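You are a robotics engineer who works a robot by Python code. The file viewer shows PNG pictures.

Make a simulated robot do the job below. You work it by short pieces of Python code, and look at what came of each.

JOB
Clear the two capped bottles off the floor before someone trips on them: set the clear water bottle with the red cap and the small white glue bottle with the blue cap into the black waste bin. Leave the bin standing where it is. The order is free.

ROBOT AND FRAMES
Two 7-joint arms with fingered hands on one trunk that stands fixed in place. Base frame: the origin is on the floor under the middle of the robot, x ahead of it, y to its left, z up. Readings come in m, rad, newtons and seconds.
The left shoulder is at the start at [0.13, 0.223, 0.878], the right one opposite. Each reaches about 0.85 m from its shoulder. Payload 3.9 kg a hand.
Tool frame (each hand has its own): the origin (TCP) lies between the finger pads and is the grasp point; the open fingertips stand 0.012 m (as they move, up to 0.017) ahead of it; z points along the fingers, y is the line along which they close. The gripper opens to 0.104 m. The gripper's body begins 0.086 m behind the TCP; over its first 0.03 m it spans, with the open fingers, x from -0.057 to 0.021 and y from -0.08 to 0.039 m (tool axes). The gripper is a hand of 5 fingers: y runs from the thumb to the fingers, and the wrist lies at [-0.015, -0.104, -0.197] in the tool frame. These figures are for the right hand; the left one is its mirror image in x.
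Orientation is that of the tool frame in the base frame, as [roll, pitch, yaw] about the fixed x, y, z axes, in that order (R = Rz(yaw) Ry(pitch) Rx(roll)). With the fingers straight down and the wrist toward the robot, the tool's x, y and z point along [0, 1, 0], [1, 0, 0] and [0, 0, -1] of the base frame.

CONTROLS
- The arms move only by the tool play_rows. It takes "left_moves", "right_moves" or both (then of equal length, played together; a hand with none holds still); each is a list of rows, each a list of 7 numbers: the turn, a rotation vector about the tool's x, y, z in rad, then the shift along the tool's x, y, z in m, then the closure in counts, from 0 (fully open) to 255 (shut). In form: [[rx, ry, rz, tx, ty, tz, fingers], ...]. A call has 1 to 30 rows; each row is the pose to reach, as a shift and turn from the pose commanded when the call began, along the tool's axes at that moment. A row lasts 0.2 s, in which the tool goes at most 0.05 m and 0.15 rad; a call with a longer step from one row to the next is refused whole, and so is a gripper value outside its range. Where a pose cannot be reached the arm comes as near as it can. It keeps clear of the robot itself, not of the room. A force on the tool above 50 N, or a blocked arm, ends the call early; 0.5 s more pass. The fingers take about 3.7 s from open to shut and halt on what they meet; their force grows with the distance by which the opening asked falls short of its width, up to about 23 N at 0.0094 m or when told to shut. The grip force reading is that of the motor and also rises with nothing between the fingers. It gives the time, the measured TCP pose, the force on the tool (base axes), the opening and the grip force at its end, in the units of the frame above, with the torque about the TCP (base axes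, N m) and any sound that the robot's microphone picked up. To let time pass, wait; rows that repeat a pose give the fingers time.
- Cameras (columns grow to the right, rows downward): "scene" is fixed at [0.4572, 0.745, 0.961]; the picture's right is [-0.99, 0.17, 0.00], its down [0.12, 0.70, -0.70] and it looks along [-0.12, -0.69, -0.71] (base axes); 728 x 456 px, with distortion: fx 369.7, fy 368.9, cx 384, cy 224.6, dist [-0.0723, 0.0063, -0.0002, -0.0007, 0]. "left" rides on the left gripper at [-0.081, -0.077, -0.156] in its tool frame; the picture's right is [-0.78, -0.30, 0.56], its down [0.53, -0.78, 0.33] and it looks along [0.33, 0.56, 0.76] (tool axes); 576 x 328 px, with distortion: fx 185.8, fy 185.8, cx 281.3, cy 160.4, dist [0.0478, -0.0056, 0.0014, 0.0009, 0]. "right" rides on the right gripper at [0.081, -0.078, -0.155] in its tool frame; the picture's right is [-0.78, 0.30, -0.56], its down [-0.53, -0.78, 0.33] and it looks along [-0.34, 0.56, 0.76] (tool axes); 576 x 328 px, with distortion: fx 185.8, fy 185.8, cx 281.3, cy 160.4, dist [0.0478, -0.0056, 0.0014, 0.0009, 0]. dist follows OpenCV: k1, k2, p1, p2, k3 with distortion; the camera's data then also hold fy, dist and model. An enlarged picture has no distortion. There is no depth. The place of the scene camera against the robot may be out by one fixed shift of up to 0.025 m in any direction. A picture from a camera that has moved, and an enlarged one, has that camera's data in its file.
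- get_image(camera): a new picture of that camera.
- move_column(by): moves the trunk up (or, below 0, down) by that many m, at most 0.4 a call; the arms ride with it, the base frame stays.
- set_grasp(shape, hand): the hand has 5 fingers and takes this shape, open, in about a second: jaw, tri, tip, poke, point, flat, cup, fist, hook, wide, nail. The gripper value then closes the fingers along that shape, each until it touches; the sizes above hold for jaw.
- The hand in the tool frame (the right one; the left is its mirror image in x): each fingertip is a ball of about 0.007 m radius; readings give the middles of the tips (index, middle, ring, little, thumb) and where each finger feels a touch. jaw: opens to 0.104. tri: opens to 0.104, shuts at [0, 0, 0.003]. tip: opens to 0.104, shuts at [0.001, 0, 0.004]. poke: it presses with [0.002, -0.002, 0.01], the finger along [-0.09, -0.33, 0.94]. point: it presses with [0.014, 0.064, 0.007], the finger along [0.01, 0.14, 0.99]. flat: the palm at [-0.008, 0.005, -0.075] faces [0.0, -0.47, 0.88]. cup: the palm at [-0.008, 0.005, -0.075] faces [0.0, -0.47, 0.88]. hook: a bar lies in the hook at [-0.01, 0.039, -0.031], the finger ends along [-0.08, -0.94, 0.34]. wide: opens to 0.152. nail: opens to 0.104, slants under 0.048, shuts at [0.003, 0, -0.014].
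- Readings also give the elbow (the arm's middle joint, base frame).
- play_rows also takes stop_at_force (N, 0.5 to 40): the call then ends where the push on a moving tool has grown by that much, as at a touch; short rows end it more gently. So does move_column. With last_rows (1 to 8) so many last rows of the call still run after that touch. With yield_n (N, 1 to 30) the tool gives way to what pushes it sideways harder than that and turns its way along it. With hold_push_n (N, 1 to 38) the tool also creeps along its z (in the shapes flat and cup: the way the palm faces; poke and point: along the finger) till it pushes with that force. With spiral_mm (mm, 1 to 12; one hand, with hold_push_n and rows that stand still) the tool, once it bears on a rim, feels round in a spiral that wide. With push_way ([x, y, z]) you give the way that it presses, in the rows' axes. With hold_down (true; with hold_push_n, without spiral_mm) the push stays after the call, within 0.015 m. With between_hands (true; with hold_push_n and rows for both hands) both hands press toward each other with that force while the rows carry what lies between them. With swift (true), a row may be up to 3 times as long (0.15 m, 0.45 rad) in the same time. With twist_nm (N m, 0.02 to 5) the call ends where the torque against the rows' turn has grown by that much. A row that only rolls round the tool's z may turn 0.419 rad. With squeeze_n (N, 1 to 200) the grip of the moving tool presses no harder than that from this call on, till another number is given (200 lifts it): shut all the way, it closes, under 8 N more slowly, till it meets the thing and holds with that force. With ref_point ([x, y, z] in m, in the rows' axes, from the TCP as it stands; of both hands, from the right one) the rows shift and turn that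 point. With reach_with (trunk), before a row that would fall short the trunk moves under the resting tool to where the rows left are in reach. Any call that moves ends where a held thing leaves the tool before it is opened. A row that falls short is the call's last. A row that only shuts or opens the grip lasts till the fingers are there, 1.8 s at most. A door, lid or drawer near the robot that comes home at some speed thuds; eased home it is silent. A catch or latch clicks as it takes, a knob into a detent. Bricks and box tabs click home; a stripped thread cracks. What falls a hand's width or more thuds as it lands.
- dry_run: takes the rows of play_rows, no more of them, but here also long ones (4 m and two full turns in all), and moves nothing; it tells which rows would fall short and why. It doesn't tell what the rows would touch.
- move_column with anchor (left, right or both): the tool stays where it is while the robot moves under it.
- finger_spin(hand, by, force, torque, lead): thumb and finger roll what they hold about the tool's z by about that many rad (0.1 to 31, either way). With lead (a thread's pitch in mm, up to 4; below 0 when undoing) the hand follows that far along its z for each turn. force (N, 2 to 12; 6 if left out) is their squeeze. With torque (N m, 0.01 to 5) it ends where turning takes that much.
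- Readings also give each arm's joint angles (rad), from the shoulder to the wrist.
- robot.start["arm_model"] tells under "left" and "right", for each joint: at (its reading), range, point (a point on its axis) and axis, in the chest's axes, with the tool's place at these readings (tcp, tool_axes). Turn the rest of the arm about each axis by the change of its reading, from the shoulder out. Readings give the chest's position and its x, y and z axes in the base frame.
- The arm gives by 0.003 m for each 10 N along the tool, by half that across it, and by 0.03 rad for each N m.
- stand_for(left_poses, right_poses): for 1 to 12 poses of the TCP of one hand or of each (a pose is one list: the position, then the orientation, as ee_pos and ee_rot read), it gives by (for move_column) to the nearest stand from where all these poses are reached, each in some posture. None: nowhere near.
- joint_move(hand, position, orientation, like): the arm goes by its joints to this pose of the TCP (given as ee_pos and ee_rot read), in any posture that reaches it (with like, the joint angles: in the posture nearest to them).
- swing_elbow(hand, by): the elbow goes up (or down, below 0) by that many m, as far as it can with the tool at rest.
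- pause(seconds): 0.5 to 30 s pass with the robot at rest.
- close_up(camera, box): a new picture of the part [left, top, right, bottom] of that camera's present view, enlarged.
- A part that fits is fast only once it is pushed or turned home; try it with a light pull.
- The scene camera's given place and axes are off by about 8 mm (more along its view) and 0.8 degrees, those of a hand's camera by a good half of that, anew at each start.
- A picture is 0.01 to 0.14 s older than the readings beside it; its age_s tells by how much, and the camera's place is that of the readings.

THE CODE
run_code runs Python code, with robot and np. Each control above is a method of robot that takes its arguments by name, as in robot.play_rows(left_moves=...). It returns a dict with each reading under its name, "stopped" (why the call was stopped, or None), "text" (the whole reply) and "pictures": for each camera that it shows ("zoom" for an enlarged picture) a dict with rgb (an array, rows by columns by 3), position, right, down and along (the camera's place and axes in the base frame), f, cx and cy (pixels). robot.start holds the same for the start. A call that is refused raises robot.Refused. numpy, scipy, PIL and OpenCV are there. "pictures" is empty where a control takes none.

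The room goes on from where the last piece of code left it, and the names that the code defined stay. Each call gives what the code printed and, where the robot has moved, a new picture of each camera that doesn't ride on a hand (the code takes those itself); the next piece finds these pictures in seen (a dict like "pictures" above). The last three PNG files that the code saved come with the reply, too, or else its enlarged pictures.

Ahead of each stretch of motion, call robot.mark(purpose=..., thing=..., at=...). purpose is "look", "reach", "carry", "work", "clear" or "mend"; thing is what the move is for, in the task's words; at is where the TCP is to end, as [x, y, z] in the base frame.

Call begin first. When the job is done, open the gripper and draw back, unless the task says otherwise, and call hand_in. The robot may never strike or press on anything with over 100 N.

Request:
begin()

```text
The code runs in /workdir/runs/start0.
time_s: 0.0
left_ee_pos: [0.5337, 0.2826, 0.5357]
left_ee_rot: [-3.14, -0.001, 1.572]
left_force: [0.8, -0.6, 0.9]
left_moment: [0.02, 0.01, 0.01]
left_gripper_width: 0.1036
left_finger_force: 0.0
left_shape: jaw
left_fingertips: [[-0.006, 0.0576, 0.0035], [0.0113, 0.0587, 0.0037], [0.0283, 0.0595, 0.0008], [0.0432, 0.0572, -0.0195], [0.0008, -0.0595, 0.0016]]
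left_joint angles: [0.524, 0.511, -0.058, 2.142, 0.391, -1.497, 0.314]
left_elbow: [0.1733, 0.3818, 0.5966]
right_ee_pos: [0.5547, -0.1965, 0.6517]
right_ee_rot: [-3.14, 0.0, 1.573]
right_force: [-0.2, -0.8, 0.0]
right_moment: [0.02, -0.03, 0.0]
right_gripper_width: 0.1037
right_finger_force: 0.0
right_shape: jaw
right_fingertips: [[0.0054, 0.0579, 0.003], [-0.0105, 0.0593, 0.005], [-0.0287, 0.0595, 0.0008], [-0.0431, 0.0569, -0.0189], [0.0007, -0.0591, 0.0021]]
right_joint angles: [1.295, 0.845, -0.815, 2.211, -2.431, 1.644, -2.152]
right_elbow: [0.3096, -0.458, 0.735]
trunk travel left (down, up): [-0.037, 0.355]
chest position: [0.097, -0.0004, 0.8935]
chest axes: [[0.9026, 0.0002, -0.4305], [-0.0002, 1.0, 0.0], [0.4305, 0.0001, 0.9026]]
at 0 s; pictures: scene
```

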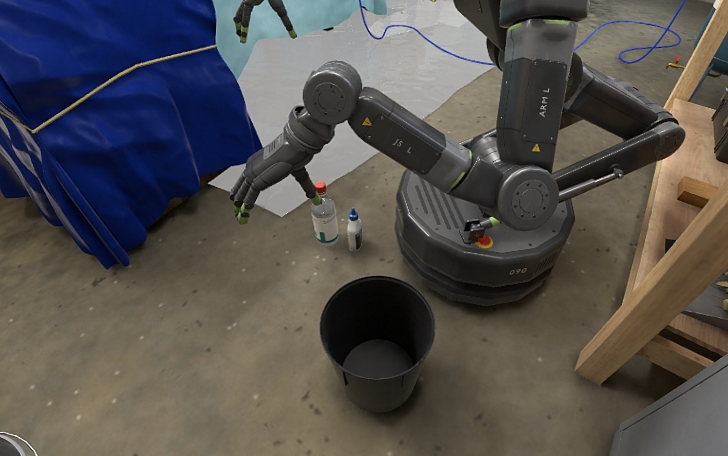

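```python
from PIL import Image
import json
print(robot.start.keys())
print(robot.start['text'])
print(json.dumps(robot.start['arm_model'],default=str)[:4000])
p=robot.start['pictures']['scene']
print({k:v for k,v in p.items() if k!='rgb'})
L=robot.get_image(camera='left');R=robot.get_image(camera='right')
for n,q in (('left',L),('right',R)):
    pp=q['pictures'][n]
    print({k:v for k,v in pp.items() if k!='rgb'})
    Image.fromarray(pp['rgb']).resize((1152,656),Image.LANCZOS).save(n+'.png')
Z=robot.close_up(camera='scene',box=[280,165,400,265])
pp=Z['pictures']['zoom'];print({k:v for k,v in pp.items() if k!='rgb'},pp['rgb'].shape)
Image.fromarray(pp['rgb']).save('z.png')
```

```text
dict_keys(['stopped', 'text', 'time_s', 'left_ee_pos', 'left_ee_rot', 'left_force', 'left_moment', 'left_gripper_width', 'left_finger_force', 'left_shape', 'left_fingertips', 'left_joint angles', 'left_elbow', 'right_ee_pos', 'right_ee_rot', 'right_force', 'right_moment', 'right_gripper_width', 'right_finger_force', 'right_shape', 'right_fingertips', 'right_joint angles', 'right_elbow', 'trunk travel left (down, up)', 'chest position', 'chest axes', 'pictures', 'arm_model'])
time_s: 0.0
left_ee_pos: [0.5337, 0.2826, 0.5357]
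left_ee_rot: [-3.14, -0.001, 1.572]
left_force: [0.8, -0.6, 0.9]
left_moment: [0.02, 0.01, 0.01]
left_gripper_width: 0.1036
left_finger_force: 0.0
left_shape: jaw
left_fingertips: [[-0.006, 0.0576, 0.0035], [0.0113, 0.0587, 0.0037], [0.0283, 0.0595, 0.0008], [0.0432, 0.0572, -0.0195], [0.0008, -0.0595, 0.0016]]
left_joint angles: [0.524, 0.511, -0.058, 2.142, 0.391, -1.497, 0.314]
left_elbow: [0.1733, 0.3818, 0.5966]
right_ee_pos: [0.5547, -0.1965, 0.6517]
right_ee_rot: [-3.14, 0.0, 1.573]
right_force: [-0.2, -0.8, 0.0]
right_moment: [0.02, -0.03, 0.0]
right_gripper_width: 0.1037
right_finger_force: 0.0
right_shape: jaw
right_fingertips: [[0.0054, 0.0579, 0.003], [-0.0105, 0.0593, 0.005], [-0.0287, 0.0595, 0.0008], [-0.0431, 0.0569, -0.0189], [0.0007, -0.0591, 0.0021]]
right_joint angles: [1.295, 0.845, -0.815, 2.211, -2.431, 1.644, -2.152]
right_elbow: [0.3096, -0.458, 0.735]
trunk travel left (down, up): [-0.037, 0.355]
chest position: [0.097, -0.0004, 0.8935]
chest axes: [[0.9026, 0.0002, -0.4305], [-0.0002, 1.0, 0.0], [0.4305, 0.0001, 0.9026]]
{"left": {"at": [0.52325, 0.51121, -0.05829, 2.14187, 0.39183, -1.49802, 0.31346], "range": [[-1.15192, 2.96706], [-0.40143, 2.56563], [-2.56563, 2.56563], [0.03491, 2.51327], [-2.86234, 2.86234], [-2.00713, 2.00713], [-3.00197, 3.00197]], "point": [[0.0372, 0.1536, -0.0002], [0.0372, 0.2231, -0.0002], [0.0802, 0.2711, -0.0744], [0.1982, 0.3823, -0.2378], [0.2636, 0.3603, -0.167], [0.3667, 0.2971, -0.0007], [0.4156, 0.2971, -0.026]], "axis": [[0.0, -1.0, 0.0], [0.8647, 0.0, 0.5023], [-0.4381, -0.4891, 0.7542], [0.1949, -0.8707, -0.4515], [-0.5015, 0.3071, -0.8088], [-0.1417, -0.9514, -0.2734], [-0.8877, -0.0001, 0.4604]], "slides": [false, false, false, false, false, false, false], "tcp": [0.5461, 0.2821, -0.1335], "tool_axes":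 [[-0.0002, 1.0, -0.0003], [0.9019, 0.0003, 0.4319], [0.4319, -0.0002, -0.9019]]}, "right": {"at": [1.29573, 0.84491, -0.81524, 2.21116, -2.43072, 1.64427, -2.15182], "range": [[-1.15192, 2.96706], [-0.40143, 2.56563], [-2.56563, 2.56563], [0.03491, 2.51327], [-2.86234, 2.86234], [-2.00713, 2.00713], [-3.00197, 3.00197]], "point": [[0.0372, -0.1535, -0.0002], [0.0372, -0.223, -0.0002], [0.1, -0.2965, -0.0178], [0.2608, -0.4584, -0.0484], [0.2975, -0.3839, 0.0051], [0.3358, -0.2123, 0.1118], [0.3847, -0.2123, 0.0865]], "axis": [[0.0, -1.0, 0.0], [-0.2687, 0.0, -0.9632], [0.6394, -0.7479, -0.1783], [-0.2984, -0.4552, 0.8389], [0.1862, 0.8343, 0.5189], [-0.3846, 0.5478, -0.7429], [0.888, -0.0001, -0.4599]], "slides": [false, false, false, false, false, false, false], "tcp": [0.5153, -0.1974, -0.0209], "tool_axes": [[-0.0004, 1.0, -0.0011], [0.9017, 0.0009, 0.4324], [0.4324, -0.0008, -0.9017]]}}
{'position': array([0.4572, 0.745 , 0.961 ]), 'right': array([-0.9857,  0.1686,  0.    ]), 'down': array([ 0.1203,  0.7034, -0.7006]), 'along': array([-0.1181, -0.6906, -0.7136]), 'f': 369.7, 'cx': 384.0, 'cy': 224.6, 'fy': 368.9, 'dist': array([-0.0723,  0.0063, -0.0002, -0.0007,  0.    ]), 'model': 'radial', 'age_s': 0.045}
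{'position': array([0.4556, 0.2004, 0.6901]), 'right': array([-0.2978, -0.7762, -0.5556]), 'down': array([-0.7776,  0.5349, -0.3305]), 'along': array([ 0.5537,  0.3336, -0.7629]), 'f': 185.8, 'cx': 281.3, 'cy': 160.4, 'fy': 185.8, 'dist': array([ 0.0478, -0.0056,  0.0014,  0.0009,  0.    ]), 'model': 'radial', 'age_s': 0.044}
{'position': array([ 0.4761, -0.1173,  0.8064]), 'right': array([ 0.2971, -0.7756,  0.557 ]), 'down': array([-0.7764, -0.5358, -0.332 ]), 'along': array([ 0.5559, -0.3339, -0.7613]), 'f': 185.8, 'cx': 281.3, 'cy': 160.4, 'fy': 185.8, 'dist': array([ 0.0478, -0.0056,  0.0014,  0.0009,  0.    ]), 'model': 'radial', 'age_s': 0.013}
{'position': array([0.4572, 0.745 , 0.961 ]), 'right': array([-0.9857,  0.1686,  0.    ]), 'down': array([ 0.1203,  0.7034, -0.7006]), 'along': array([-0.1181, -0.6906, -0.7136]), 'f': 1661.5, 'cx': 563.1, 'cy': 270.2, 'age_s': 0.045} (453, 728, 3)
at 0 s; pictures: left.png, right.png, z.png
```

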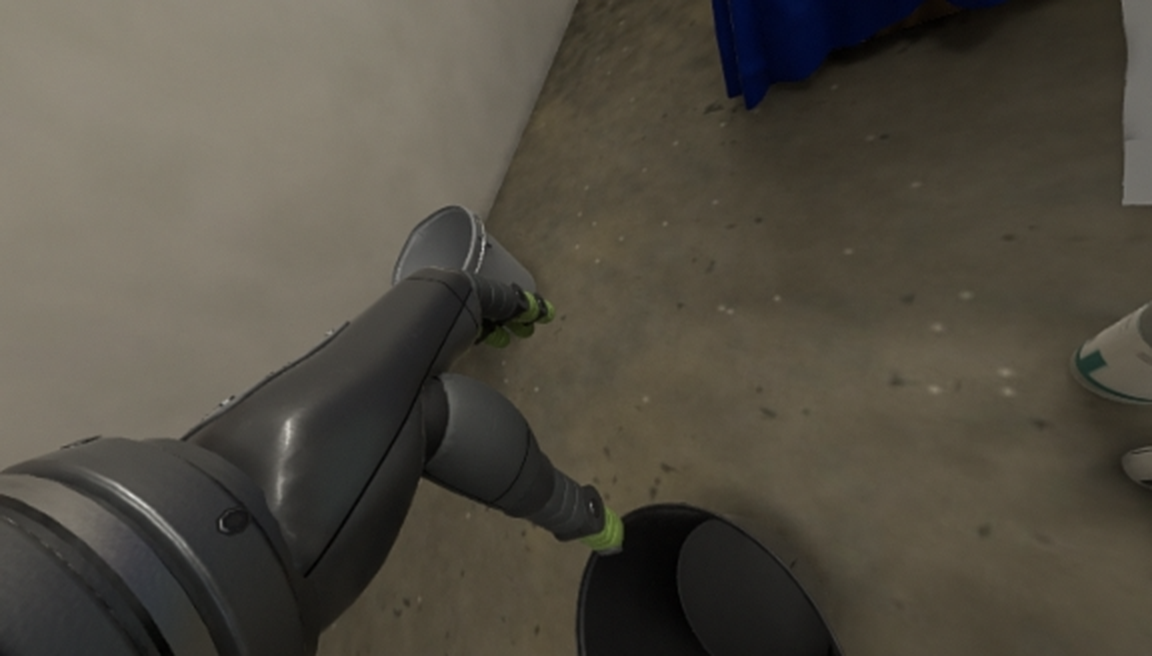

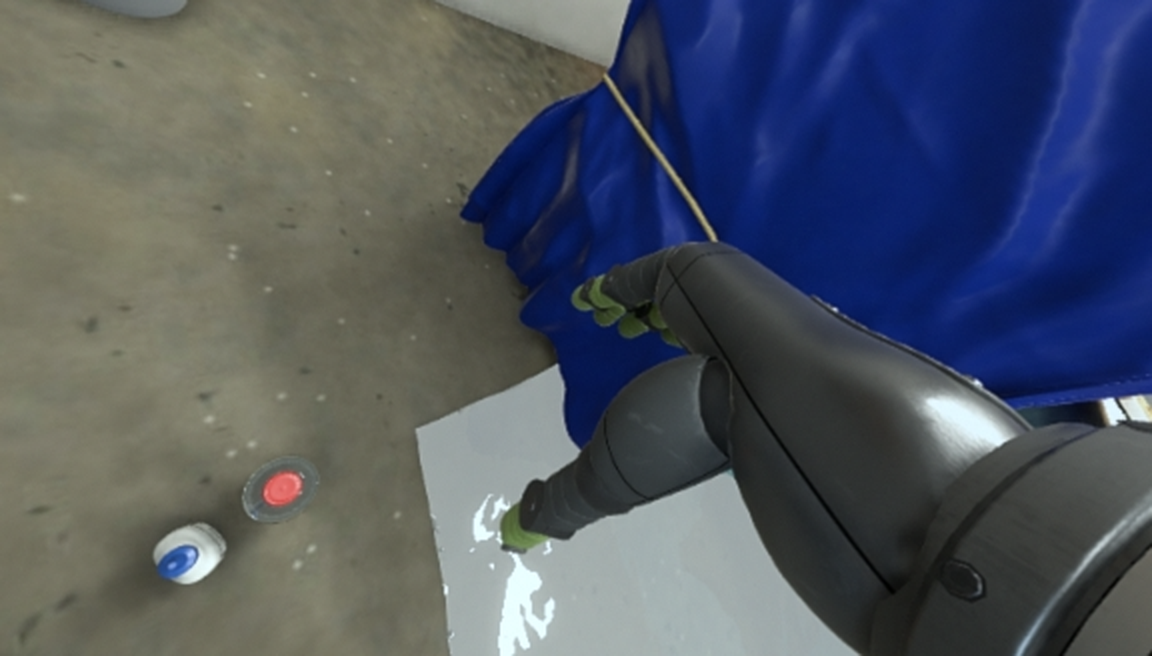

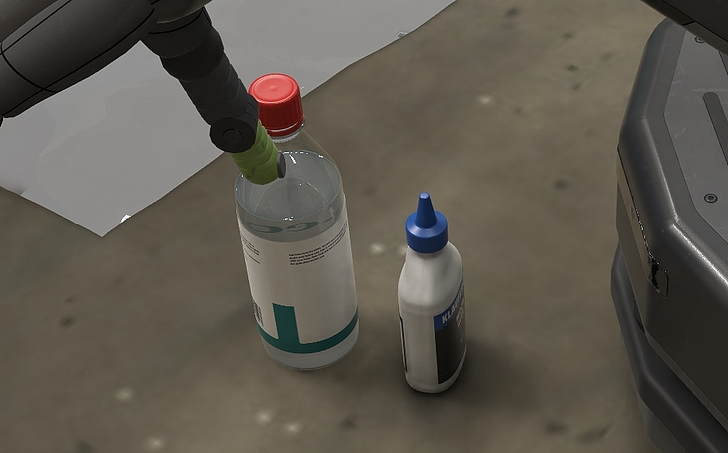

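```python
import cv2
from scipy.spatial.transform import Rotation as Rot
Zs=Z['pictures']['zoom']
def zoom(cam,box,name):
    pp=robot.close_up(camera=cam,box=box)['pictures']['zoom']
    Image.fromarray(pp['rgb']).save(name+'.png')
    print(name,{k:v for k,v in pp.items() if k!='rgb'},pp['rgb'].shape)
    return pp
Zr=zoom('right',[60,215,180,300],'zr')
Zb=zoom('scene',[290,260,470,425],'zb')
Zl=zoom('left',[270,230,450,328],'zl')
```

```text
zr {'position': array([ 0.4761, -0.1173,  0.8064]), 'right': array([ 0.2971, -0.7756,  0.557 ]), 'down': array([-0.7764, -0.5358, -0.332 ]), 'along': array([ 0.5559, -0.3339, -0.7613]), 'f': 729.9, 'cx': 893.3, 'cy': -202.5, 'age_s': 0.013} (326, 576, 3)
zb {'position': array([0.4572, 0.745 , 0.961 ]), 'right': array([-0.9857,  0.1686,  0.    ]), 'down': array([ 0.1203,  0.7034, -0.7006]), 'along': array([-0.1181, -0.6906, -0.7136]), 'f': 981.4, 'cx': 374.6, 'cy': -94.3, 'age_s': 0.045} (453, 728, 3)
zl {'position': array([0.4556, 0.2004, 0.6901]), 'right': array([-0.2978, -0.7762, -0.5556]), 'down': array([-0.7776,  0.5349, -0.3305]), 'along': array([ 0.5537,  0.3336, -0.7629]), 'f': 617.8, 'cx': 37.2, 'cy': -216.6, 'age_s': 0.044} (326, 576, 3)
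at 0 s; pictures: zr.png, zb.png, zl.png
```

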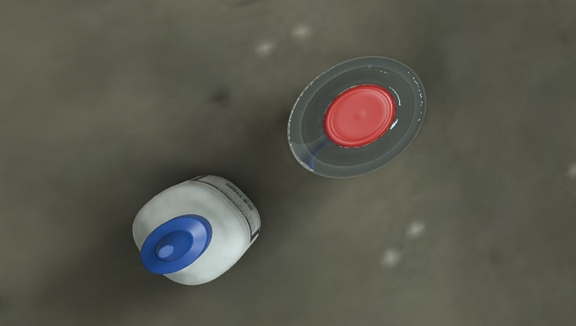

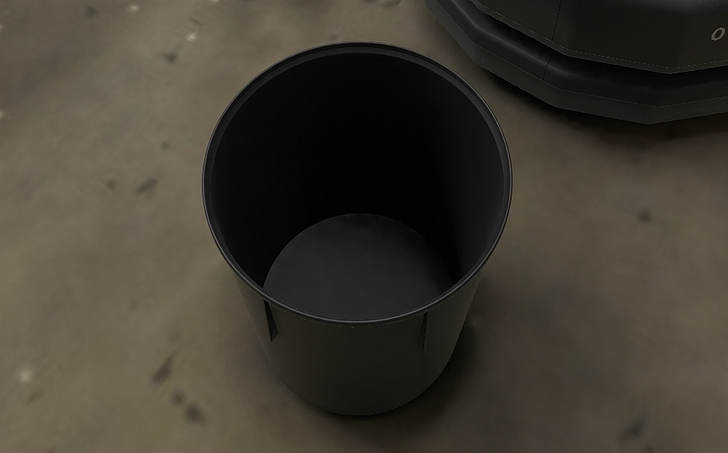

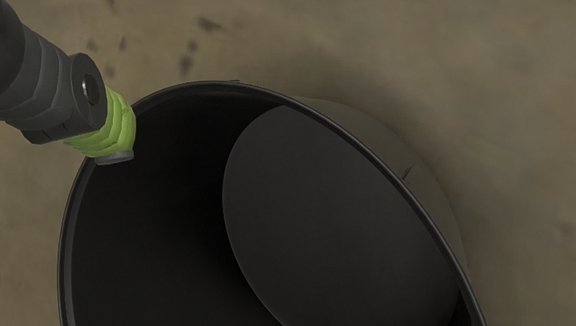

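```python
def ray(p,u,v):
    if 'dist' in p:
        K=np.array([[p['f'],0,p['cx']],[0,p['fy'],p['cy']],[0,0,1]])
        x,y=cv2.undistortPoints(np.array([[[u,v]]],float),K,np.array(p['dist']))[0,0]
    else:
        x,y=(u-p['cx'])/p['f'],(v-p['cy'])/p['f']
    d=p['along']+x*p['right']+y*p['down']
    return np.array(p['position']),d/np.linalg.norm(d)
def onz(p,u,v,z):
    o,d=ray(p,u,v);return o+d*(z-o[2])/d[2]
def tri(*rs):
    A=np.zeros((3,3));b=np.zeros(3)
    for o,d in rs:
        M=np.eye(3)-np.outer(d,d);A+=M;b+=M@o
    x=np.linalg.solve(A,b)
    return x,[np.linalg.norm(np.cross(x-o,d)) for o,d in rs]
def proj(p,X):
    X=np.atleast_2d(X)-p['position']
    c=np.stack([X@p['right'],X@p['down'],X@p['along']],1)
    if 'dist' in p:
        K=np.array([[p['f'],0,p['cx']],[0,p['fy'],p['cy']],[0,0,1]])
        return cv2.projectPoints(c,np.zeros(3),np.zeros(3),K,np.array(p['dist']))[0][:,0]
    return np.stack([p['cx']+p['f']*c[:,0]/c[:,2],p['cy']+p['f']*c[:,1]/c[:,2]],1)
np.set_printoptions(precision=4,suppress=True)
print('red cap top',tri(ray(Zs,273,87),ray(Zr,360,115)))
print('blue tip',tri(ray(Zs,424.5,195),ray(Zr,165,252)))
print('paper corner',tri(ray(Zs,102,236),ray(R['pictures']['right'],208,214.5),ray(L['pictures']['left'],561,102)))
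print('paper corner',onz(Zs,102,236,0),onz(R['pictures']['right'],208,214.5,0),onz(L['pictures']['left'],561,102,0))
print('water base near edge',onz(Zs,310,369,0),'glue near edge',onz(Zs,430,392,0))
from scipy.optimize import least_squares
rimS=[(358,42),(203,180),(513,180),(355,324),(240,88),(470,85),(240,277),(470,279),(295,52),(420,54)]
rimL=[(60,250),(75,182),(150,95),(215,81),(290,97),(350,134),(410,190),(455,255),(482,320),(59,310)]
for z in (0.24,0.26,0.28,0.30,0.32):
    for p,pts in ((Zb,rimS),(Zl,rimL)):
        P=np.array([onz(p,u,v,z)[:2] for u,v in pts])
        s=least_squares(lambda c:np.linalg.norm(P-c[:2],axis=1)-c[2],[*P.mean(0),.1])
        print(z,s.x,np.abs(s.fun).max())
botS=[(358,213),(300,232),(270,270),(410,228),(450,270)]
botL=[(223,200),(240,135),(280,106),(240,265),(280,322)]
for z in (0.005,):
    for p,pts in ((Zb,botS),(Zl,botL)):
        P=np.array([onz(p,u,v,z)[:2] for u,v in pts])
        s=least_squares(lambda c:np.linalg.norm(P-c[:2],axis=1)-c[2],[*P.mean(0),.1])
        print(z,s.x,np.abs(s.fun).max())
print(onz(Zb,358,416,0))
```

```text
red cap top (array([ 0.4889, -0.1168,  0.2739]), [np.float64(0.012336700012417497), np.float64(0.012336700012417578)])
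blue tip (array([ 0.3996, -0.0745,  0.2047]), [np.float64(0.011839189307308623), np.float64(0.011839189307308533)])
paper corner (array([ 0.6416, -0.2458,  0.0192]), [np.float64(0.024232397939892163), np.float64(0.009892224790771368), np.float64(0.023320197980844785)])
paper corner [ 0.6675 -0.2884  0.    ] [ 0.6387 -0.2563  0.    ] [ 0.6311 -0.2346 -0.    ]
water base near edge [ 0.5071 -0.1132  0.    ] glue near edge [ 0.4191 -0.0748  0.    ]
0.24 [0.4026 0.3393 0.1264] 0.00178014026309678
0.24 [0.3757 0.3981 0.127 ] 0.0012185917078032793
0.26 [0.4041 0.3506 0.1229] 0.0017307605050739666
0.26 [0.3792 0.3893 0.1214] 0.0011644441096098218
0.28 [0.4056 0.3618 0.1194] 0.0016813807465474728
0.28 [0.3828 0.3805 0.1157] 0.0011102965106582346
0.3 [0.4071 0.3731 0.1159] 0.0016320009886479914
0.3 [0.3863 0.3718 0.1101] 0.0010561489131848123
0.32 [0.4086 0.3843 0.1124] 0.0015826212310536963
0.32 [0.3899 0.363  0.1045] 0.0010020013145232015
0.005 [0.4063 0.3564 0.0971] 0.0011434606052255908
0.005 [0.3787 0.3881 0.0954] 0.0003656371987396795
[ 0.4225  0.4528 -0.    ]
at 0 s; pictures: none, as the robot has not moved
```

```python
def ortho(p,x0=0.25,x1=1.05,y0=-0.45,y1=0.65,res=0.002,z=0):
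    xs=np.arange(x1,x0,-res);ys=np.arange(y1,y0,-res)
    X,Y=np.meshgrid(xs,ys,indexing='ij')
    P=np.stack([X.ravel(),Y.ravel(),np.full(X.size,z)],1)
    uv=proj(p,P).reshape(*X.shape,2).astype(np.float32)
    return cv2.remap(p['rgb'],uv[...,0],uv[...,1],cv2.INTER_CUBIC)
S0=robot.start['pictures']['scene'];L0=L['pictures']['left'];R0=R['pictures']['right']
for n,p in (('os',S0),('ol',L0),('or',R0)):
    o=ortho(p,res=0.00125).astype(float)
    Image.fromarray(np.clip((o-40)*2.2,0,255).astype(np.uint8)).save(n+'.png')
```

```text
at 0 s; pictures: os.png, ol.png, or.png
```

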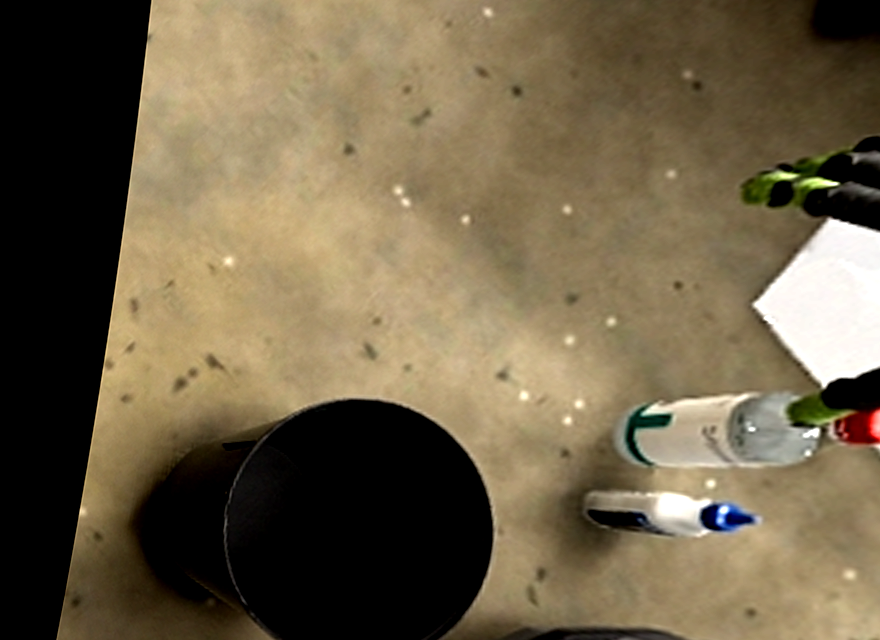

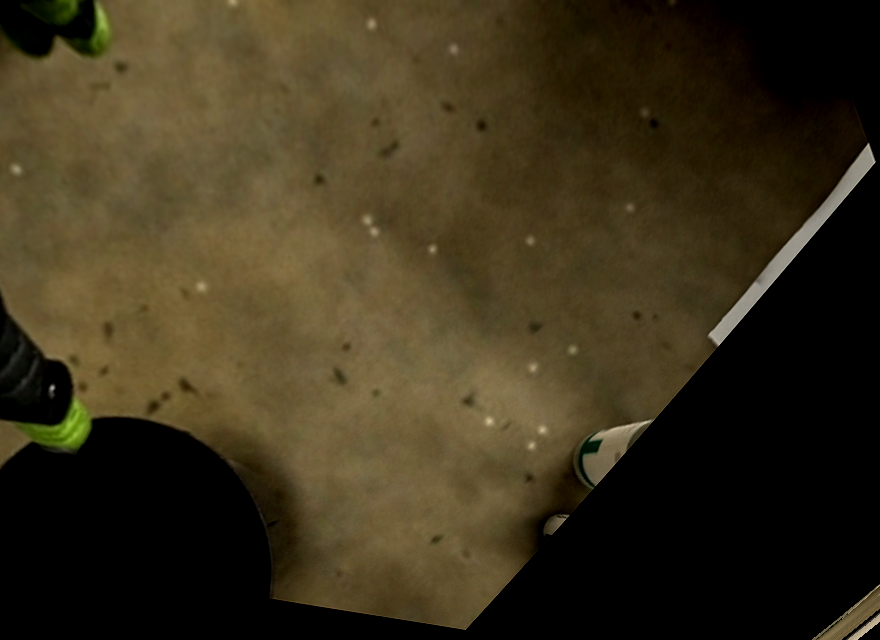

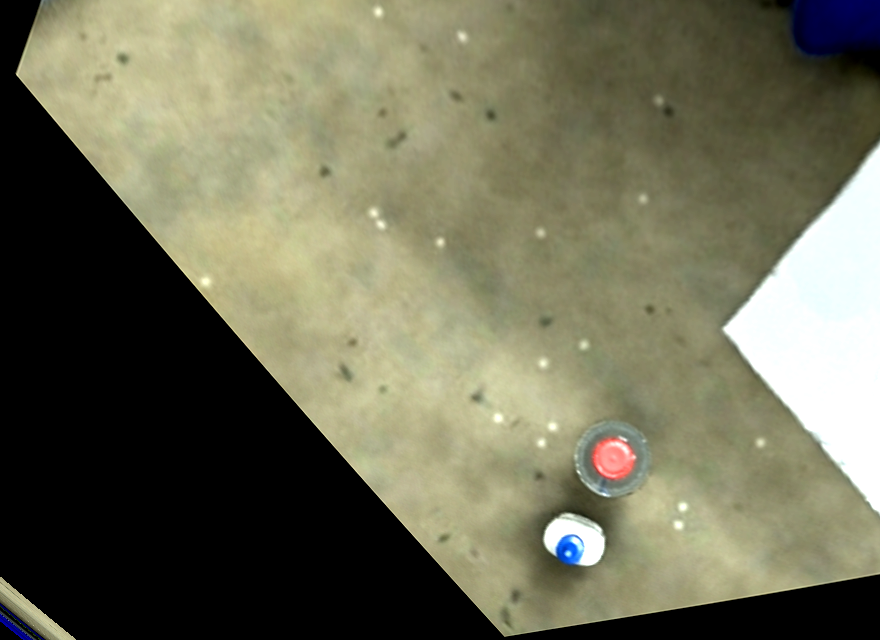

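```python
F=[((398,190),(367,220),(374,213)),((406,202),(374,231),(381,225)),((465,219),(432,249),(440,242)),((567,209),(530,241),(540,233)),((671,174),(630,208),(643,199)),((229,261),(201,287),(206,282)),((611,322),(572,350),(584,345)),((570,340),(533,368),(543,363)),((524,396),(489,421),(498,418)),((579,404),(542,430),(552,427)),((567,421),(531,446),(541,442)),((517,91),(481,125),(490,115)),((349,149),(319,180),(325,172)),((488,12),(454,49),(462,37)),((678,286),(637,315),(649,310)),((710,484),None,(683,507)),((541,574),None,(516,595)),((193,372),(166,396),None),((376,321),(346,346),(352,342))]
cams=[S0,L0,R0]
def o2w(c,r):return np.array([1.05-r*0.00125,0.65-c*0.00125,0])
obs=[(i,j,proj(cams[j],o2w(*f[j]))[0]) for i,f in enumerate(F) for j in range(3) if f[j]]
def adj(p,d):
    q=dict(p);Rm=Rot.from_rotvec(d[3:]).as_matrix()
    q['position']=p['position']+d[:3]
    for k in('right','down','along'):q[k]=Rm@p[k]
    return q
def res(x):
    D=x[:18].reshape(3,6);P=x[18:18+2*len(F)].reshape(-1,2);E=x[18+2*len(F):].reshape(-1,3)
    cs=[adj(c,d) for c,d in zip(cams,D)]
    r=[(proj(cs[j],[*P[i],0])[0]-uv)/0.3 for i,j,uv in obs]
    r+=[(proj(adj(Zs,D[0]),E)-[[273,87],[424.5,195]]).ravel()/1.5,(proj(adj(Zr,D[2]),E)-[[360,115],[165,252]]).ravel()/1.5]
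    r+=[D[0,:3]/0.015,D[0,3:]/0.009,D[1,:3]/0.003,D[1,3:]/0.005,D[2,:3]/0.003,D[2,3:]/0.005]
    return np.concatenate(r)
x0=np.concatenate([np.zeros(18),np.array([o2w(*f[0])[:2] for f in F]).ravel(),[.48,-.117,.27,.39,-.07,.2]])
s=least_squares(res,x0);D=s.x[:18].reshape(3,6);print(D,np.sqrt(np.mean(s.fun**2)));print(s.x[-6:])
cov=np.linalg.inv(s.jac.T@s.jac);print(np.sqrt(np.diag(cov))[-6:])
Zs_,Zb_,Zl_,Zr_=adj(Zs,D[0]),adj(Zb,D[0]),adj(Zl,D[1]),adj(Zr,D[2])
for z in (0.26,0.27,0.28,0.29,0.30):
    for p,pts in ((Zb_,rimS),(Zl_,rimL)):
        P=np.array([onz(p,u,v,z)[:2] for u,v in pts])
        q=least_squares(lambda c:np.linalg.norm(P-c[:2],axis=1)-c[2],[*P.mean(0),.1])
        print(z,q.x,np.abs(q.fun).max())
for p,pts in ((Zb_,botS),(Zl_,botL)):
    P=np.array([onz(p,u,v,.005)[:2] for u,v in pts])
    q=least_squares(lambda c:np.linalg.norm(P-c[:2],axis=1)-c[2],[*P.mean(0),.1]);print(q.x)
print('water base near edge',onz(Zs_,310,369,0),'glue near edge',onz(Zs_,430,392,0))
Zw=zoom('scene',[295,175,385,255],'zw')
Zg=zoom('right',[66,252,126,298],'zg')
```

```text
[[-0.0153  0.017  -0.0048  0.0083  0.009  -0.0052]
 [-0.0005 -0.0023  0.0058 -0.0084 -0.004  -0.0001]
 [ 0.0011  0.0016 -0.0047  0.0009  0.0028 -0.0003]] 0.47234921313091816
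[ 0.4761 -0.1153  0.2441  0.3831 -0.071   0.1723]
[0.0027 0.0027 0.002  0.0028 0.0028 0.0019]
0.26 [0.3809 0.3781 0.1214] 0.0013758605562400467
0.26 [0.3801 0.3849 0.1221] 0.0010151853954978168
0.27 [0.3817 0.3836 0.1196] 0.0013560992881796047
0.27 [0.3818 0.3806 0.1193] 0.0009918968029075104
0.28 [0.3826 0.3891 0.1179] 0.0013363380199730018
0.28 [0.3835 0.3763 0.1165] 0.0009686082105815341
0.29 [0.3835 0.3946 0.1161] 0.0013165767517616944
0.29 [0.3852 0.372  0.1137] 0.0009453196181032075
0.3 [0.3844 0.4001 0.1144] 0.0012968154835814039
0.3 [0.387  0.3678 0.1109] 0.000922031025748532
[0.3806 0.385  0.0964]
[0.3808 0.381  0.0957]
water base near edge [ 0.4782 -0.0776 -0.    ] glue near edge [ 0.3915 -0.0402  0.    ]
zw {'position': array([0.4572, 0.745 , 0.961 ]), 'right': array([-0.9857,  0.1686,  0.    ]), 'down': array([ 0.1203,  0.7034, -0.7006]), 'along': array([-0.1181, -0.6906, -0.7136]), 'f': 2081.8, 'cx': 612.7, 'cy': 281.0, 'age_s': 0.045} (453, 728, 3)
zg {'position': array([ 0.4761, -0.1173,  0.8064]), 'right': array([ 0.2971, -0.7756,  0.557 ]), 'down': array([-0.7764, -0.5358, -0.332 ]), 'along': array([ 0.5559, -0.3339, -0.7613]), 'f': 1356.6, 'cx': 1574.8, 'cy': -630.7, 'age_s': 0.013} (326, 576, 3)
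at 0 s; pictures: zw.png, zg.png
```

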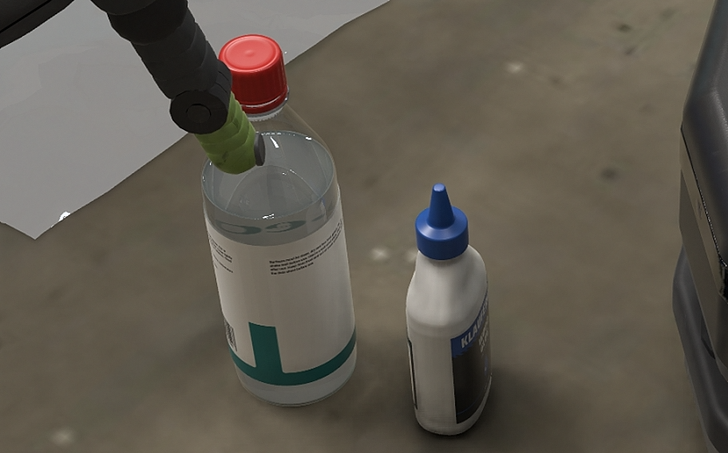

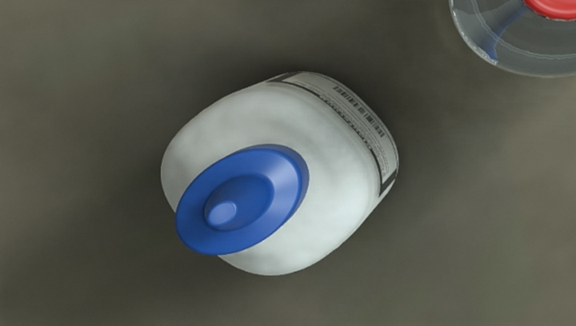

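```python
Zw_,Zg_=adj(Zw,D[0]),adj(Zg,D[2])
W=np.array([0.4761,-0.1153]);G=np.array([0.3831,-0.071]);B=np.array([0.381,0.382])
def circ(c,r,z,n=72):
    a=np.linspace(0,2*np.pi,n);return np.stack([c[0]+r*np.cos(a),c[1]+r*np.sin(a),np.full(n,z)],1)
def overlay(p,curves,name,sc=2,crop=None):
    im=cv2.resize(p['rgb'],None,fx=sc,fy=sc,interpolation=cv2.INTER_CUBIC)
    for c in curves:
        uv=(proj(p,c)+0.5)*sc-0.5
        for q in uv: 
            if np.abs(q).max()<1e5: cv2.circle(im,(int(round(q[0])),int(round(q[1]))),1,(255,255,0),-1)
    if crop: im=im[crop[1]*sc:crop[3]*sc,crop[0]*sc:crop[2]*sc]
    Image.fromarray(im).save(name+'.png')
cur=[circ(W,.0175,.243),circ(W,.0175,.219),circ(W,.037,.15),circ(W,.037,.01),circ(G,.014,.145),circ(G,.014,.128),circ(G,.003,.172)]
overlay(Zw_,cur,'o1',3,(170,10,540,453));overlay(Zr_,cur,'o2')
print([onz(Zg_,u,v,.1)[:2]-G for u,v in[(161,175),(190,120),(250,88),(300,88),(350,130),(380,185),(340,240),(275,275),(235,265)]])
def Rtool(yaw,tx=0,ty=0):
    return Rot.from_euler('z',yaw,degrees=True)*Rot.from_matrix(np.array([[0,1,0],[1,0,0],[0,0,-1.]]).T)*Rot.from_euler('xy',[tx,ty],degrees=True)
def pose(p,Rr):return [float(v) for v in [*p,*Rr.as_euler('xyz')]]
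for yaw in(-90,-60,-30,0,20,40,60):
    out=[]
    for p in([*G,.137],[*W,.228],[*B,.142],[*B,.55]):
        out.append(robot.stand_for(left_poses=[pose(p,Rtool(yaw))])['text'])
    print(yaw,out)
```

```text
[array([-0.0058,  0.0272]), array([0.0101, 0.0308]), array([0.0232, 0.0222]), array([0.0275, 0.0094]), array([ 0.0207, -0.0121]), array([ 0.0087, -0.0309]), array([-0.0087, -0.0307]), array([-0.0222, -0.0202]), array([-0.0226, -0.0081])]
-90 ['by: None', 'by: None', 'by: None', 'by: 0.0']
-60 ['by: None', 'by: 0.0', 'by: None', 'by: 0.0']
-30 ['by: None', 'by: 0.0', 'by: None', 'by: 0.0']
0 ['by: None', 'by: None', 'by: 0.0', 'by: 0.0']
20 ['by: None', 'by: None', 'by: 0.0', 'by: 0.0']
40 ['by: None', 'by: None', 'by: 0.0', 'by: 0.1']
60 ['by: None', 'by: None', 'by: 0.0', 'by: 0.0']
at 0 s; pictures: scene, o1.png, o2.png
```

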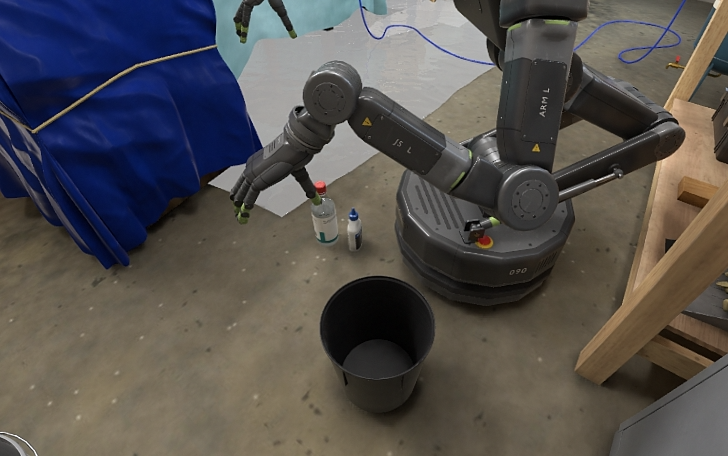

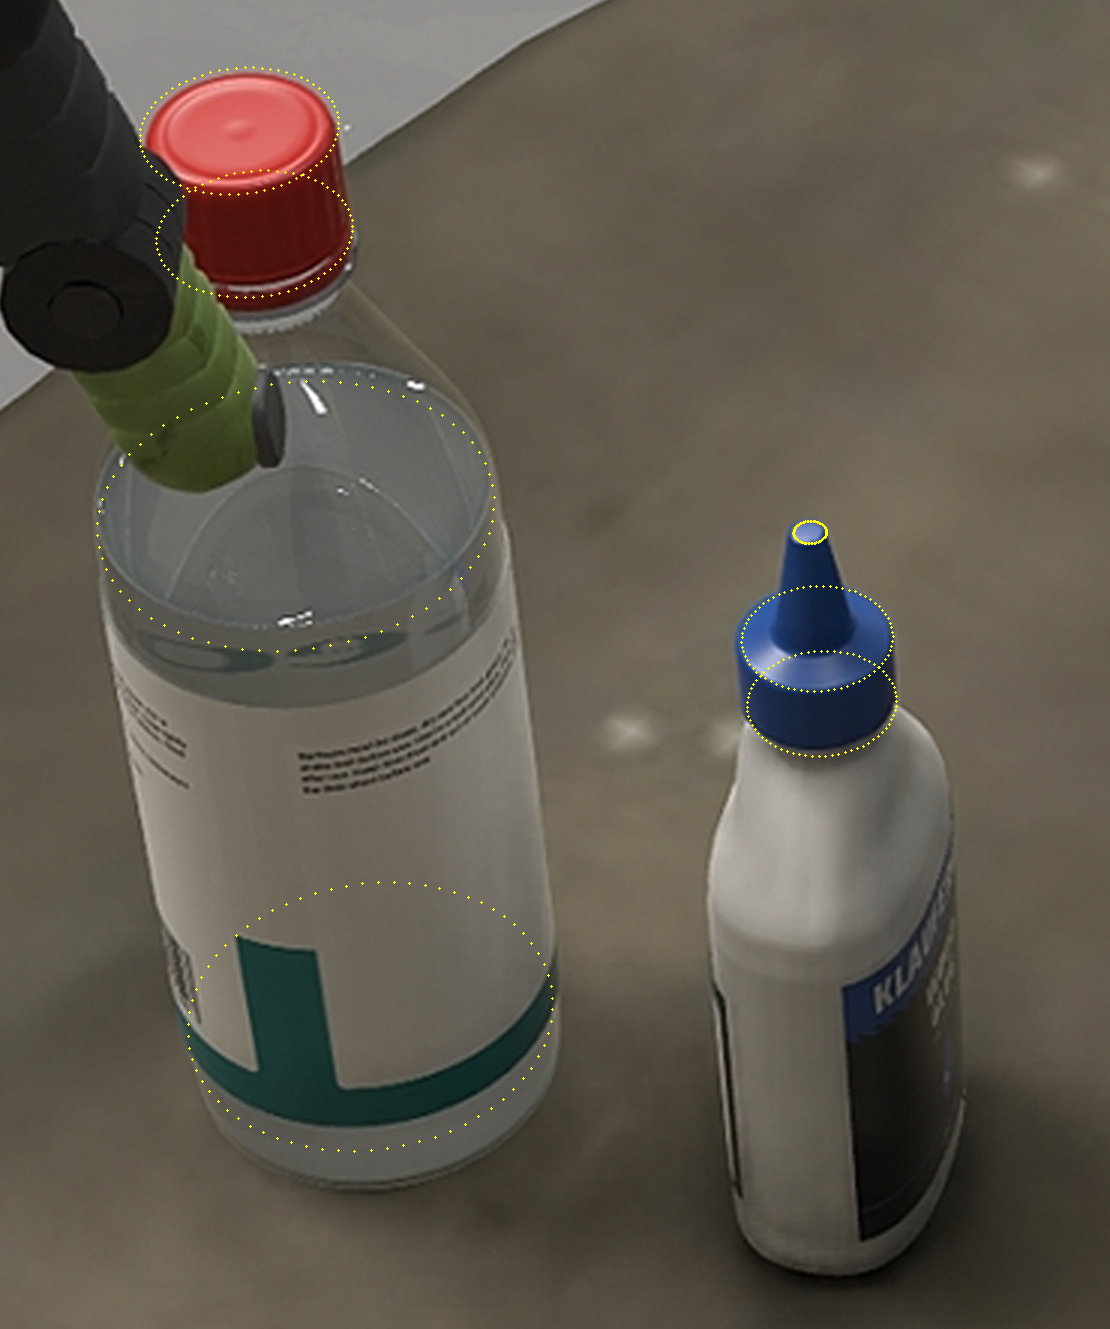

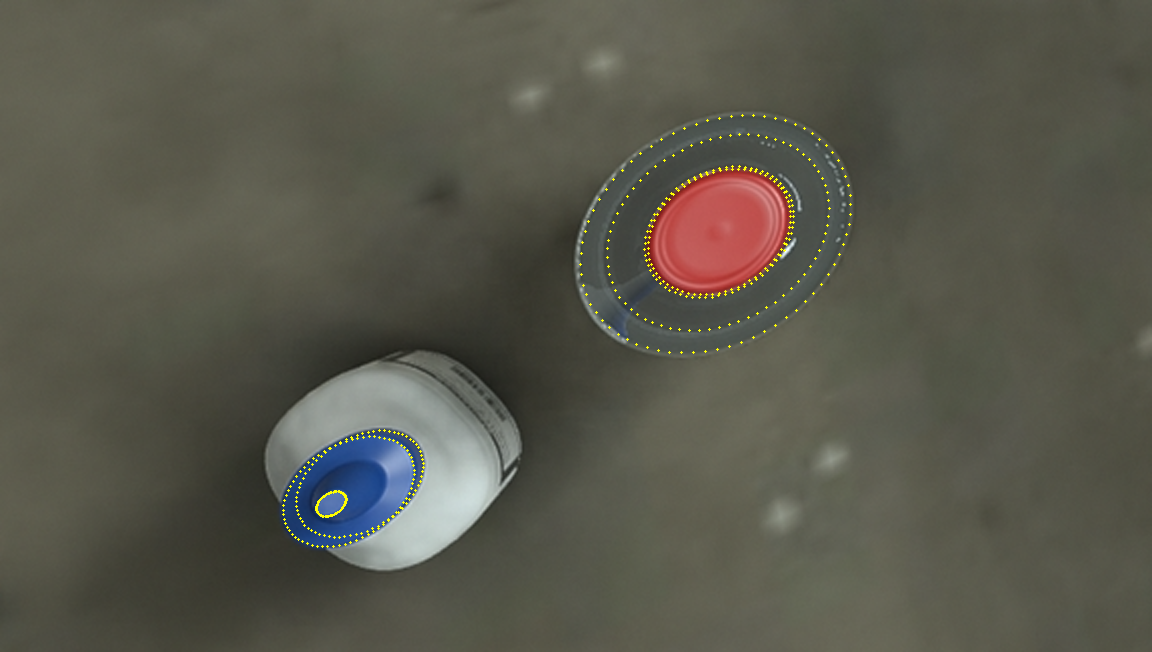

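```python
st=robot.start
def cur(st,h='left'):return np.array(st[h+'_ee_pos']),Rot.from_euler('xyz',st[h+'_ee_rot'])
def rows_from(p0,R0_,poses):
    return [[*map(float,(R0_.inv()*Rr).as_rotvec()),*map(float,R0_.inv().apply(np.array(p)-p0)),float(g)] for p,Rr,g in poses]
p0,Rc=cur(st)
for yaw in(-50,-20,0):
    print(yaw,robot.dry_run(left_moves=rows_from(p0,Rc,[([*G,.3],Rtool(yaw),0),([*G,.14],Rtool(yaw),0)]))['text'])
print('B',robot.dry_run(left_moves=rows_from(p0,Rc,[([*B,.5],Rtool(0),0),([*B,.14],Rtool(0),0)]))['text'])
print('W',robot.dry_run(left_moves=rows_from(p0,Rc,[([*W,.35],Rtool(-45),0),([*W,.23],Rtool(-45),0)]))['text'])
for yaw in(-30,0,30,60):
    print('right',yaw,robot.stand_for(right_poses=[pose([*G,.14],Rtool(yaw))])['text'])
for yaw in(-90,-70,-50,-30,-10,10,30):
    print(yaw,[(tx,robot.stand_for(left_poses=[pose([*G,.14],Rtool(yaw,tx))])['text']) for tx in(-30,-20,-10,-5,10)])
```

```text
-50 every row is in reach
left fingertips at the last pose, as now bent (base frame): [[0.415, -0.12, 0.139], [0.429, -0.11, 0.138], [0.443, -0.1, 0.142], [0.452, -0.088, 0.161], [0.345, -0.027, 0.14]]
-20 every row is in reach
left fingertips at the last pose, as now bent (base frame): [[0.435, -0.097, 0.139], [0.442, -0.082, 0.138], [0.449, -0.066, 0.142], [0.451, -0.051, 0.161], [0.327, -0.052, 0.14]]
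0 every row is in reach
left fingertips at the last pose, as now bent (base frame): [[0.441, -0.078, 0.139], [0.442, -0.061, 0.138], [0.443, -0.044, 0.142], [0.44, -0.029, 0.161], [0.324, -0.072, 0.14]]
B every row is in reach
left fingertips at the last pose, as now bent (base frame): [[0.439, 0.375, 0.138], [0.44, 0.392, 0.137], [0.441, 0.409, 0.141], [0.438, 0.424, 0.16], [0.322, 0.381, 0.139]]
W every row is in reach
left fingertips at the last pose, as now bent (base frame): [[0.512, -0.161, 0.229], [0.525, -0.15, 0.228], [0.538, -0.139, 0.232], [0.546, -0.126, 0.251], [0.434, -0.074, 0.23]]
right -30 by: 0.0
right 0 by: 0.0
right 30 by: 0.0
right 60 by: 0.0
-90 [(-30, 'by: None'), (-20, 'by: None'), (-10, 'by: None'), (-5, 'by: None'), (10, 'by: None')]
-70 [(-30, 'by: None'), (-20, 'by: None'), (-10, 'by: None'), (-5, 'by: None'), (10, 'by: None')]
-50 [(-30, 'by: None'), (-20, 'by: None'), (-10, 'by: None'), (-5, 'by: None'), (10, 'by: None')]
-30 [(-30, 'by: None'), (-20, 'by: None'), (-10, 'by: None'), (-5, 'by: None'), (10, 'by: None')]
-10 [(-30, 'by: None'), (-20, 'by: None'), (-10, 'by: None'), (-5, 'by: None'), (10, 'by: None')]
10 [(-30, 'by: None'), (-20, 'by: None'), (-10, 'by: None'), (-5, 'by: None'), (10, 'by: None')]
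30 [(-30, 'by: None'), (-20, 'by: None'), (-10, 'by: None'), (-5, 'by: None'), (10, 'by: None')]
at 0 s; pictures: scene
```

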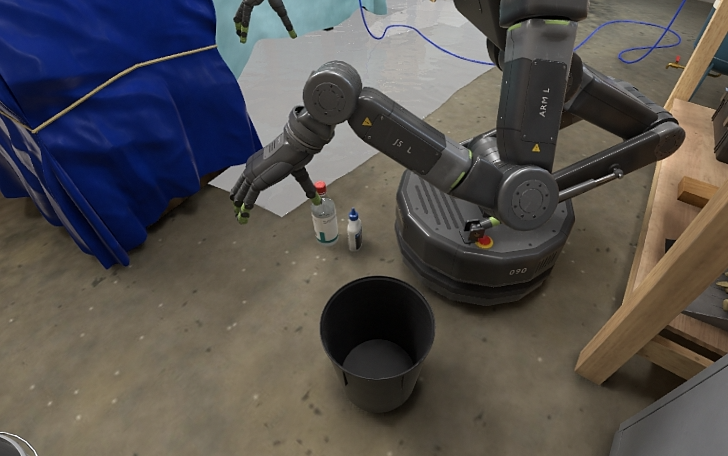

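```python
AM=robot.start['arm_model']['left']
def fk(q,st=st,dz=0):
    C=np.array(st['chest axes']).T;c=np.array(st['chest position'])+[0,0,dz]
    Rm=np.eye(3);t=np.zeros(3);pts=[]
    for i in range(7):
        p=np.array(AM['point'][i]);a=np.array(AM['axis'][i]);a=a/np.linalg.norm(a)
        pts.append(c+C@(Rm@p+t))
        Ri=Rot.from_rotvec(a*(q[i]-AM['at'][i])).as_matrix()
        t=t+Rm@(p-Ri@p);Rm=Rm@Ri
    return c+C@(Rm@np.array(AM['tcp'])+t),Rot.from_matrix(C@Rm@np.array(AM['tool_axes']).T),np.array(pts)
q0=np.array(st['left_joint angles']);print(fk(q0)[0],fk(q0)[2])
lo,hi=np.array(AM['range']).T
def ik(p,Rr,q0,dz=0):
    def f(q):
        P,RR,_=fk(q,dz=dz);return np.concatenate([(P-p)*100,(RR.inv()*Rr).as_rotvec()*30,(q-q0)*0.05])
    s=least_squares(f,q0,bounds=(lo,hi));return s.x,np.linalg.norm(s.fun[:3])/100
for yaw in(-70,-50,-20,0,15,30,45):
    q,e=ik(np.array([*G,.14]),Rtool(yaw),q0)
    print(yaw,q,round(e,4),fk(q)[2][[3,5]].ravel(),robot.dry_run(left_moves=rows_from(p0,Rc,[([*G,.3],Rtool(yaw),0),([*G,.14],Rtool(yaw),0),([*G,.12],Rtool(yaw),0),([*G,.10],Rtool(yaw),0),([*G,.08],Rtool(yaw),0)]))['text'])
Zh=zoom('scene',[210,50,390,235],'zh')
Zbase=zoom('scene',[380,130,600,320],'zbase')
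```

```text
[0.5329 0.2819 0.5384] [[0.1305 0.1532 0.8773]
 [0.1304 0.2227 0.8773]
 [0.1374 0.2707 0.7918]
 [0.1737 0.3819 0.5935]
 [0.2631 0.3599 0.6294]
 [0.4277 0.2968 0.7353]
 [0.4611 0.2968 0.6915]]
-70 [ 0.6056 -0.1921 -0.5088  0.5471  0.8848 -0.4154 -1.4661] 0.0 [0.1997 0.1505 0.5647 0.3614 0.0322 0.3373] left hand would fall short: row 3, 4, 5 (row 3: the arm is stretched; short by 0.005 m and 0.0 rad; no clear posture reaches the last pose from here; with reach_with the robot looks for a place from which the rows are in reach)
left fingertips at the last pose, as now bent (base frame): [[0.397, -0.128, 0.079], [0.413, -0.124, 0.078], [0.43, -0.119, 0.082], [0.443, -0.111, 0.101], [0.363, -0.016, 0.08]]
-50 [ 0.5773 -0.11   -0.8564  0.6487  0.1789 -0.177  -0.167 ] 0.0 [0.1871 0.1716 0.5581 0.3274 0.0186 0.3373] left hand would fall short: row 4, 5 (row 4: the arm is stretched; short by 0.013 m and 0.0 rad; no clear posture reaches the last pose from here; with reach_with the robot looks for a place from which the rows are in reach)
left fingertips at the last pose, as now bent (base frame): [[0.415, -0.12, 0.079], [0.429, -0.11, 0.078], [0.443, -0.1, 0.082], [0.452, -0.088, 0.101], [0.345, -0.027, 0.08]]
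-20 [ 0.5419 -0.182  -0.926   0.6018 -1.0106 -0.4349  1.4396] 0.0 [ 0.1742  0.1476  0.5608  0.2901 -0.0212  0.3373] left hand would fall short: row 4, 5 (row 4: the arm is stretched; short by 0.021 m and 0.0 rad; no clear posture reaches the last pose from here; with reach_with the robot looks for a place from which the rows are in reach)
left fingertips at the last pose, as now bent (base frame): [[0.435, -0.097, 0.079], [0.442, -0.082, 0.078], [0.449, -0.066, 0.082], [0.451, -0.051, 0.101], [0.327, -0.052, 0.08]]
0 [ 0.6196 -0.289  -1.1335  0.4    -0.95   -0.688   1.9008] 0.0 [ 0.1933  0.1119  0.5748  0.2787 -0.0559  0.3373] left hand would fall short: row 3, 4, 5 (row 3: the arm would meet the robot's body; short by 0.019 m and 0.0 rad; no clear posture reaches the last pose from here; with reach_with the robot looks for a place from which the rows are in reach)
left fingertips at the last pose, as now bent (base frame): [[0.441, -0.078, 0.079], [0.442, -0.061, 0.078], [0.443, -0.044, 0.082], [0.44, -0.029, 0.101], [0.324, -0.072, 0.08]]
15 [ 0.7092 -0.4014 -1.5598  0.2002 -0.5025 -0.8222  2.1861] 0.0062 [ 0.2082  0.0762  0.5941  0.2775 -0.0785  0.3428] left hand would fall short: row 2, 3, 4, 5 (row 2: the arm would meet the robot's body; short by 0.022 m and 0.0 rad; no clear posture reaches the last pose from here; with reach_with the robot looks for a place from which the rows are in reach)
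left fingertips at the last pose, as now bent (base frame): [[0.44, -0.063, 0.079], [0.437, -0.046, 0.078], [0.434, -0.029, 0.082], [0.427, -0.016, 0.101], [0.326, -0.087, 0.08]]
30 [ 0.7232 -0.4014 -1.5707  0.2572 -0.3384 -0.9728  2.2838] 0.0184 [ 0.2119  0.0762  0.5951  0.2818 -0.0931  0.3536] left hand would fall short: row 2, 3, 4, 5 (row 2: the arm would meet the robot's body; short by 0.052 m and 0.0 rad; no clear posture reaches the last pose from here; with reach_with the robot looks for a place from which the rows are in reach)
left fingertips at the last pose, as now bent (base frame): [[0.436, -0.048, 0.079], [0.428, -0.033, 0.078], [0.421, -0.018, 0.082], [0.411, -0.006, 0.101], [0.332, -0.101, 0.08]]
45 [ 0.7458 -0.4014 -1.5717  0.2998 -0.1844 -1.0963  2.4039] 0.0305 [ 0.2183  0.0762  0.597   0.2912 -0.1037  0.3642] left hand would fall short: row 2, 3, 4, 5 (row 2: the arm would meet the robot's body; short by 0.079 m and 0.0 rad; no clear posture reaches the last pose from here; with reach_with the robot looks for a place from which the rows are in reach)
left fingertips at the last pose, as now bent (base frame): [[0.428, -0.035, 0.079], [0.417, -0.022, 0.078], [0.406, -0.01, 0.082], [0.393, -0.001, 0.101], [0.341, -0.114, 0.08]]
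zh {'position': array([0.4572, 0.745 , 0.961 ]), 'right': array([-0.9857,  0.1686,  0.    ]), 'down': array([ 0.1203,  0.7034, -0.7006]), 'along': array([-0.1181, -0.6906, -0.7136]), 'f': 876.0, 'cx': 569.4, 'cy': 428.2, 'age_s': 0.045} (453, 728, 3)
zbase {'position': array([0.4572, 0.745 , 0.961 ]), 'right': array([-0.9857,  0.1686,  0.    ]), 'down': array([ 0.1203,  0.7034, -0.7006]), 'along': array([-0.1181, -0.6906, -0.7136]), 'f': 853.0, 'cx': 111.2, 'cy': 225.6, 'age_s': 0.045} (453, 728, 3)
at 0 s; pictures: scene, zh.png, zbase.png
```

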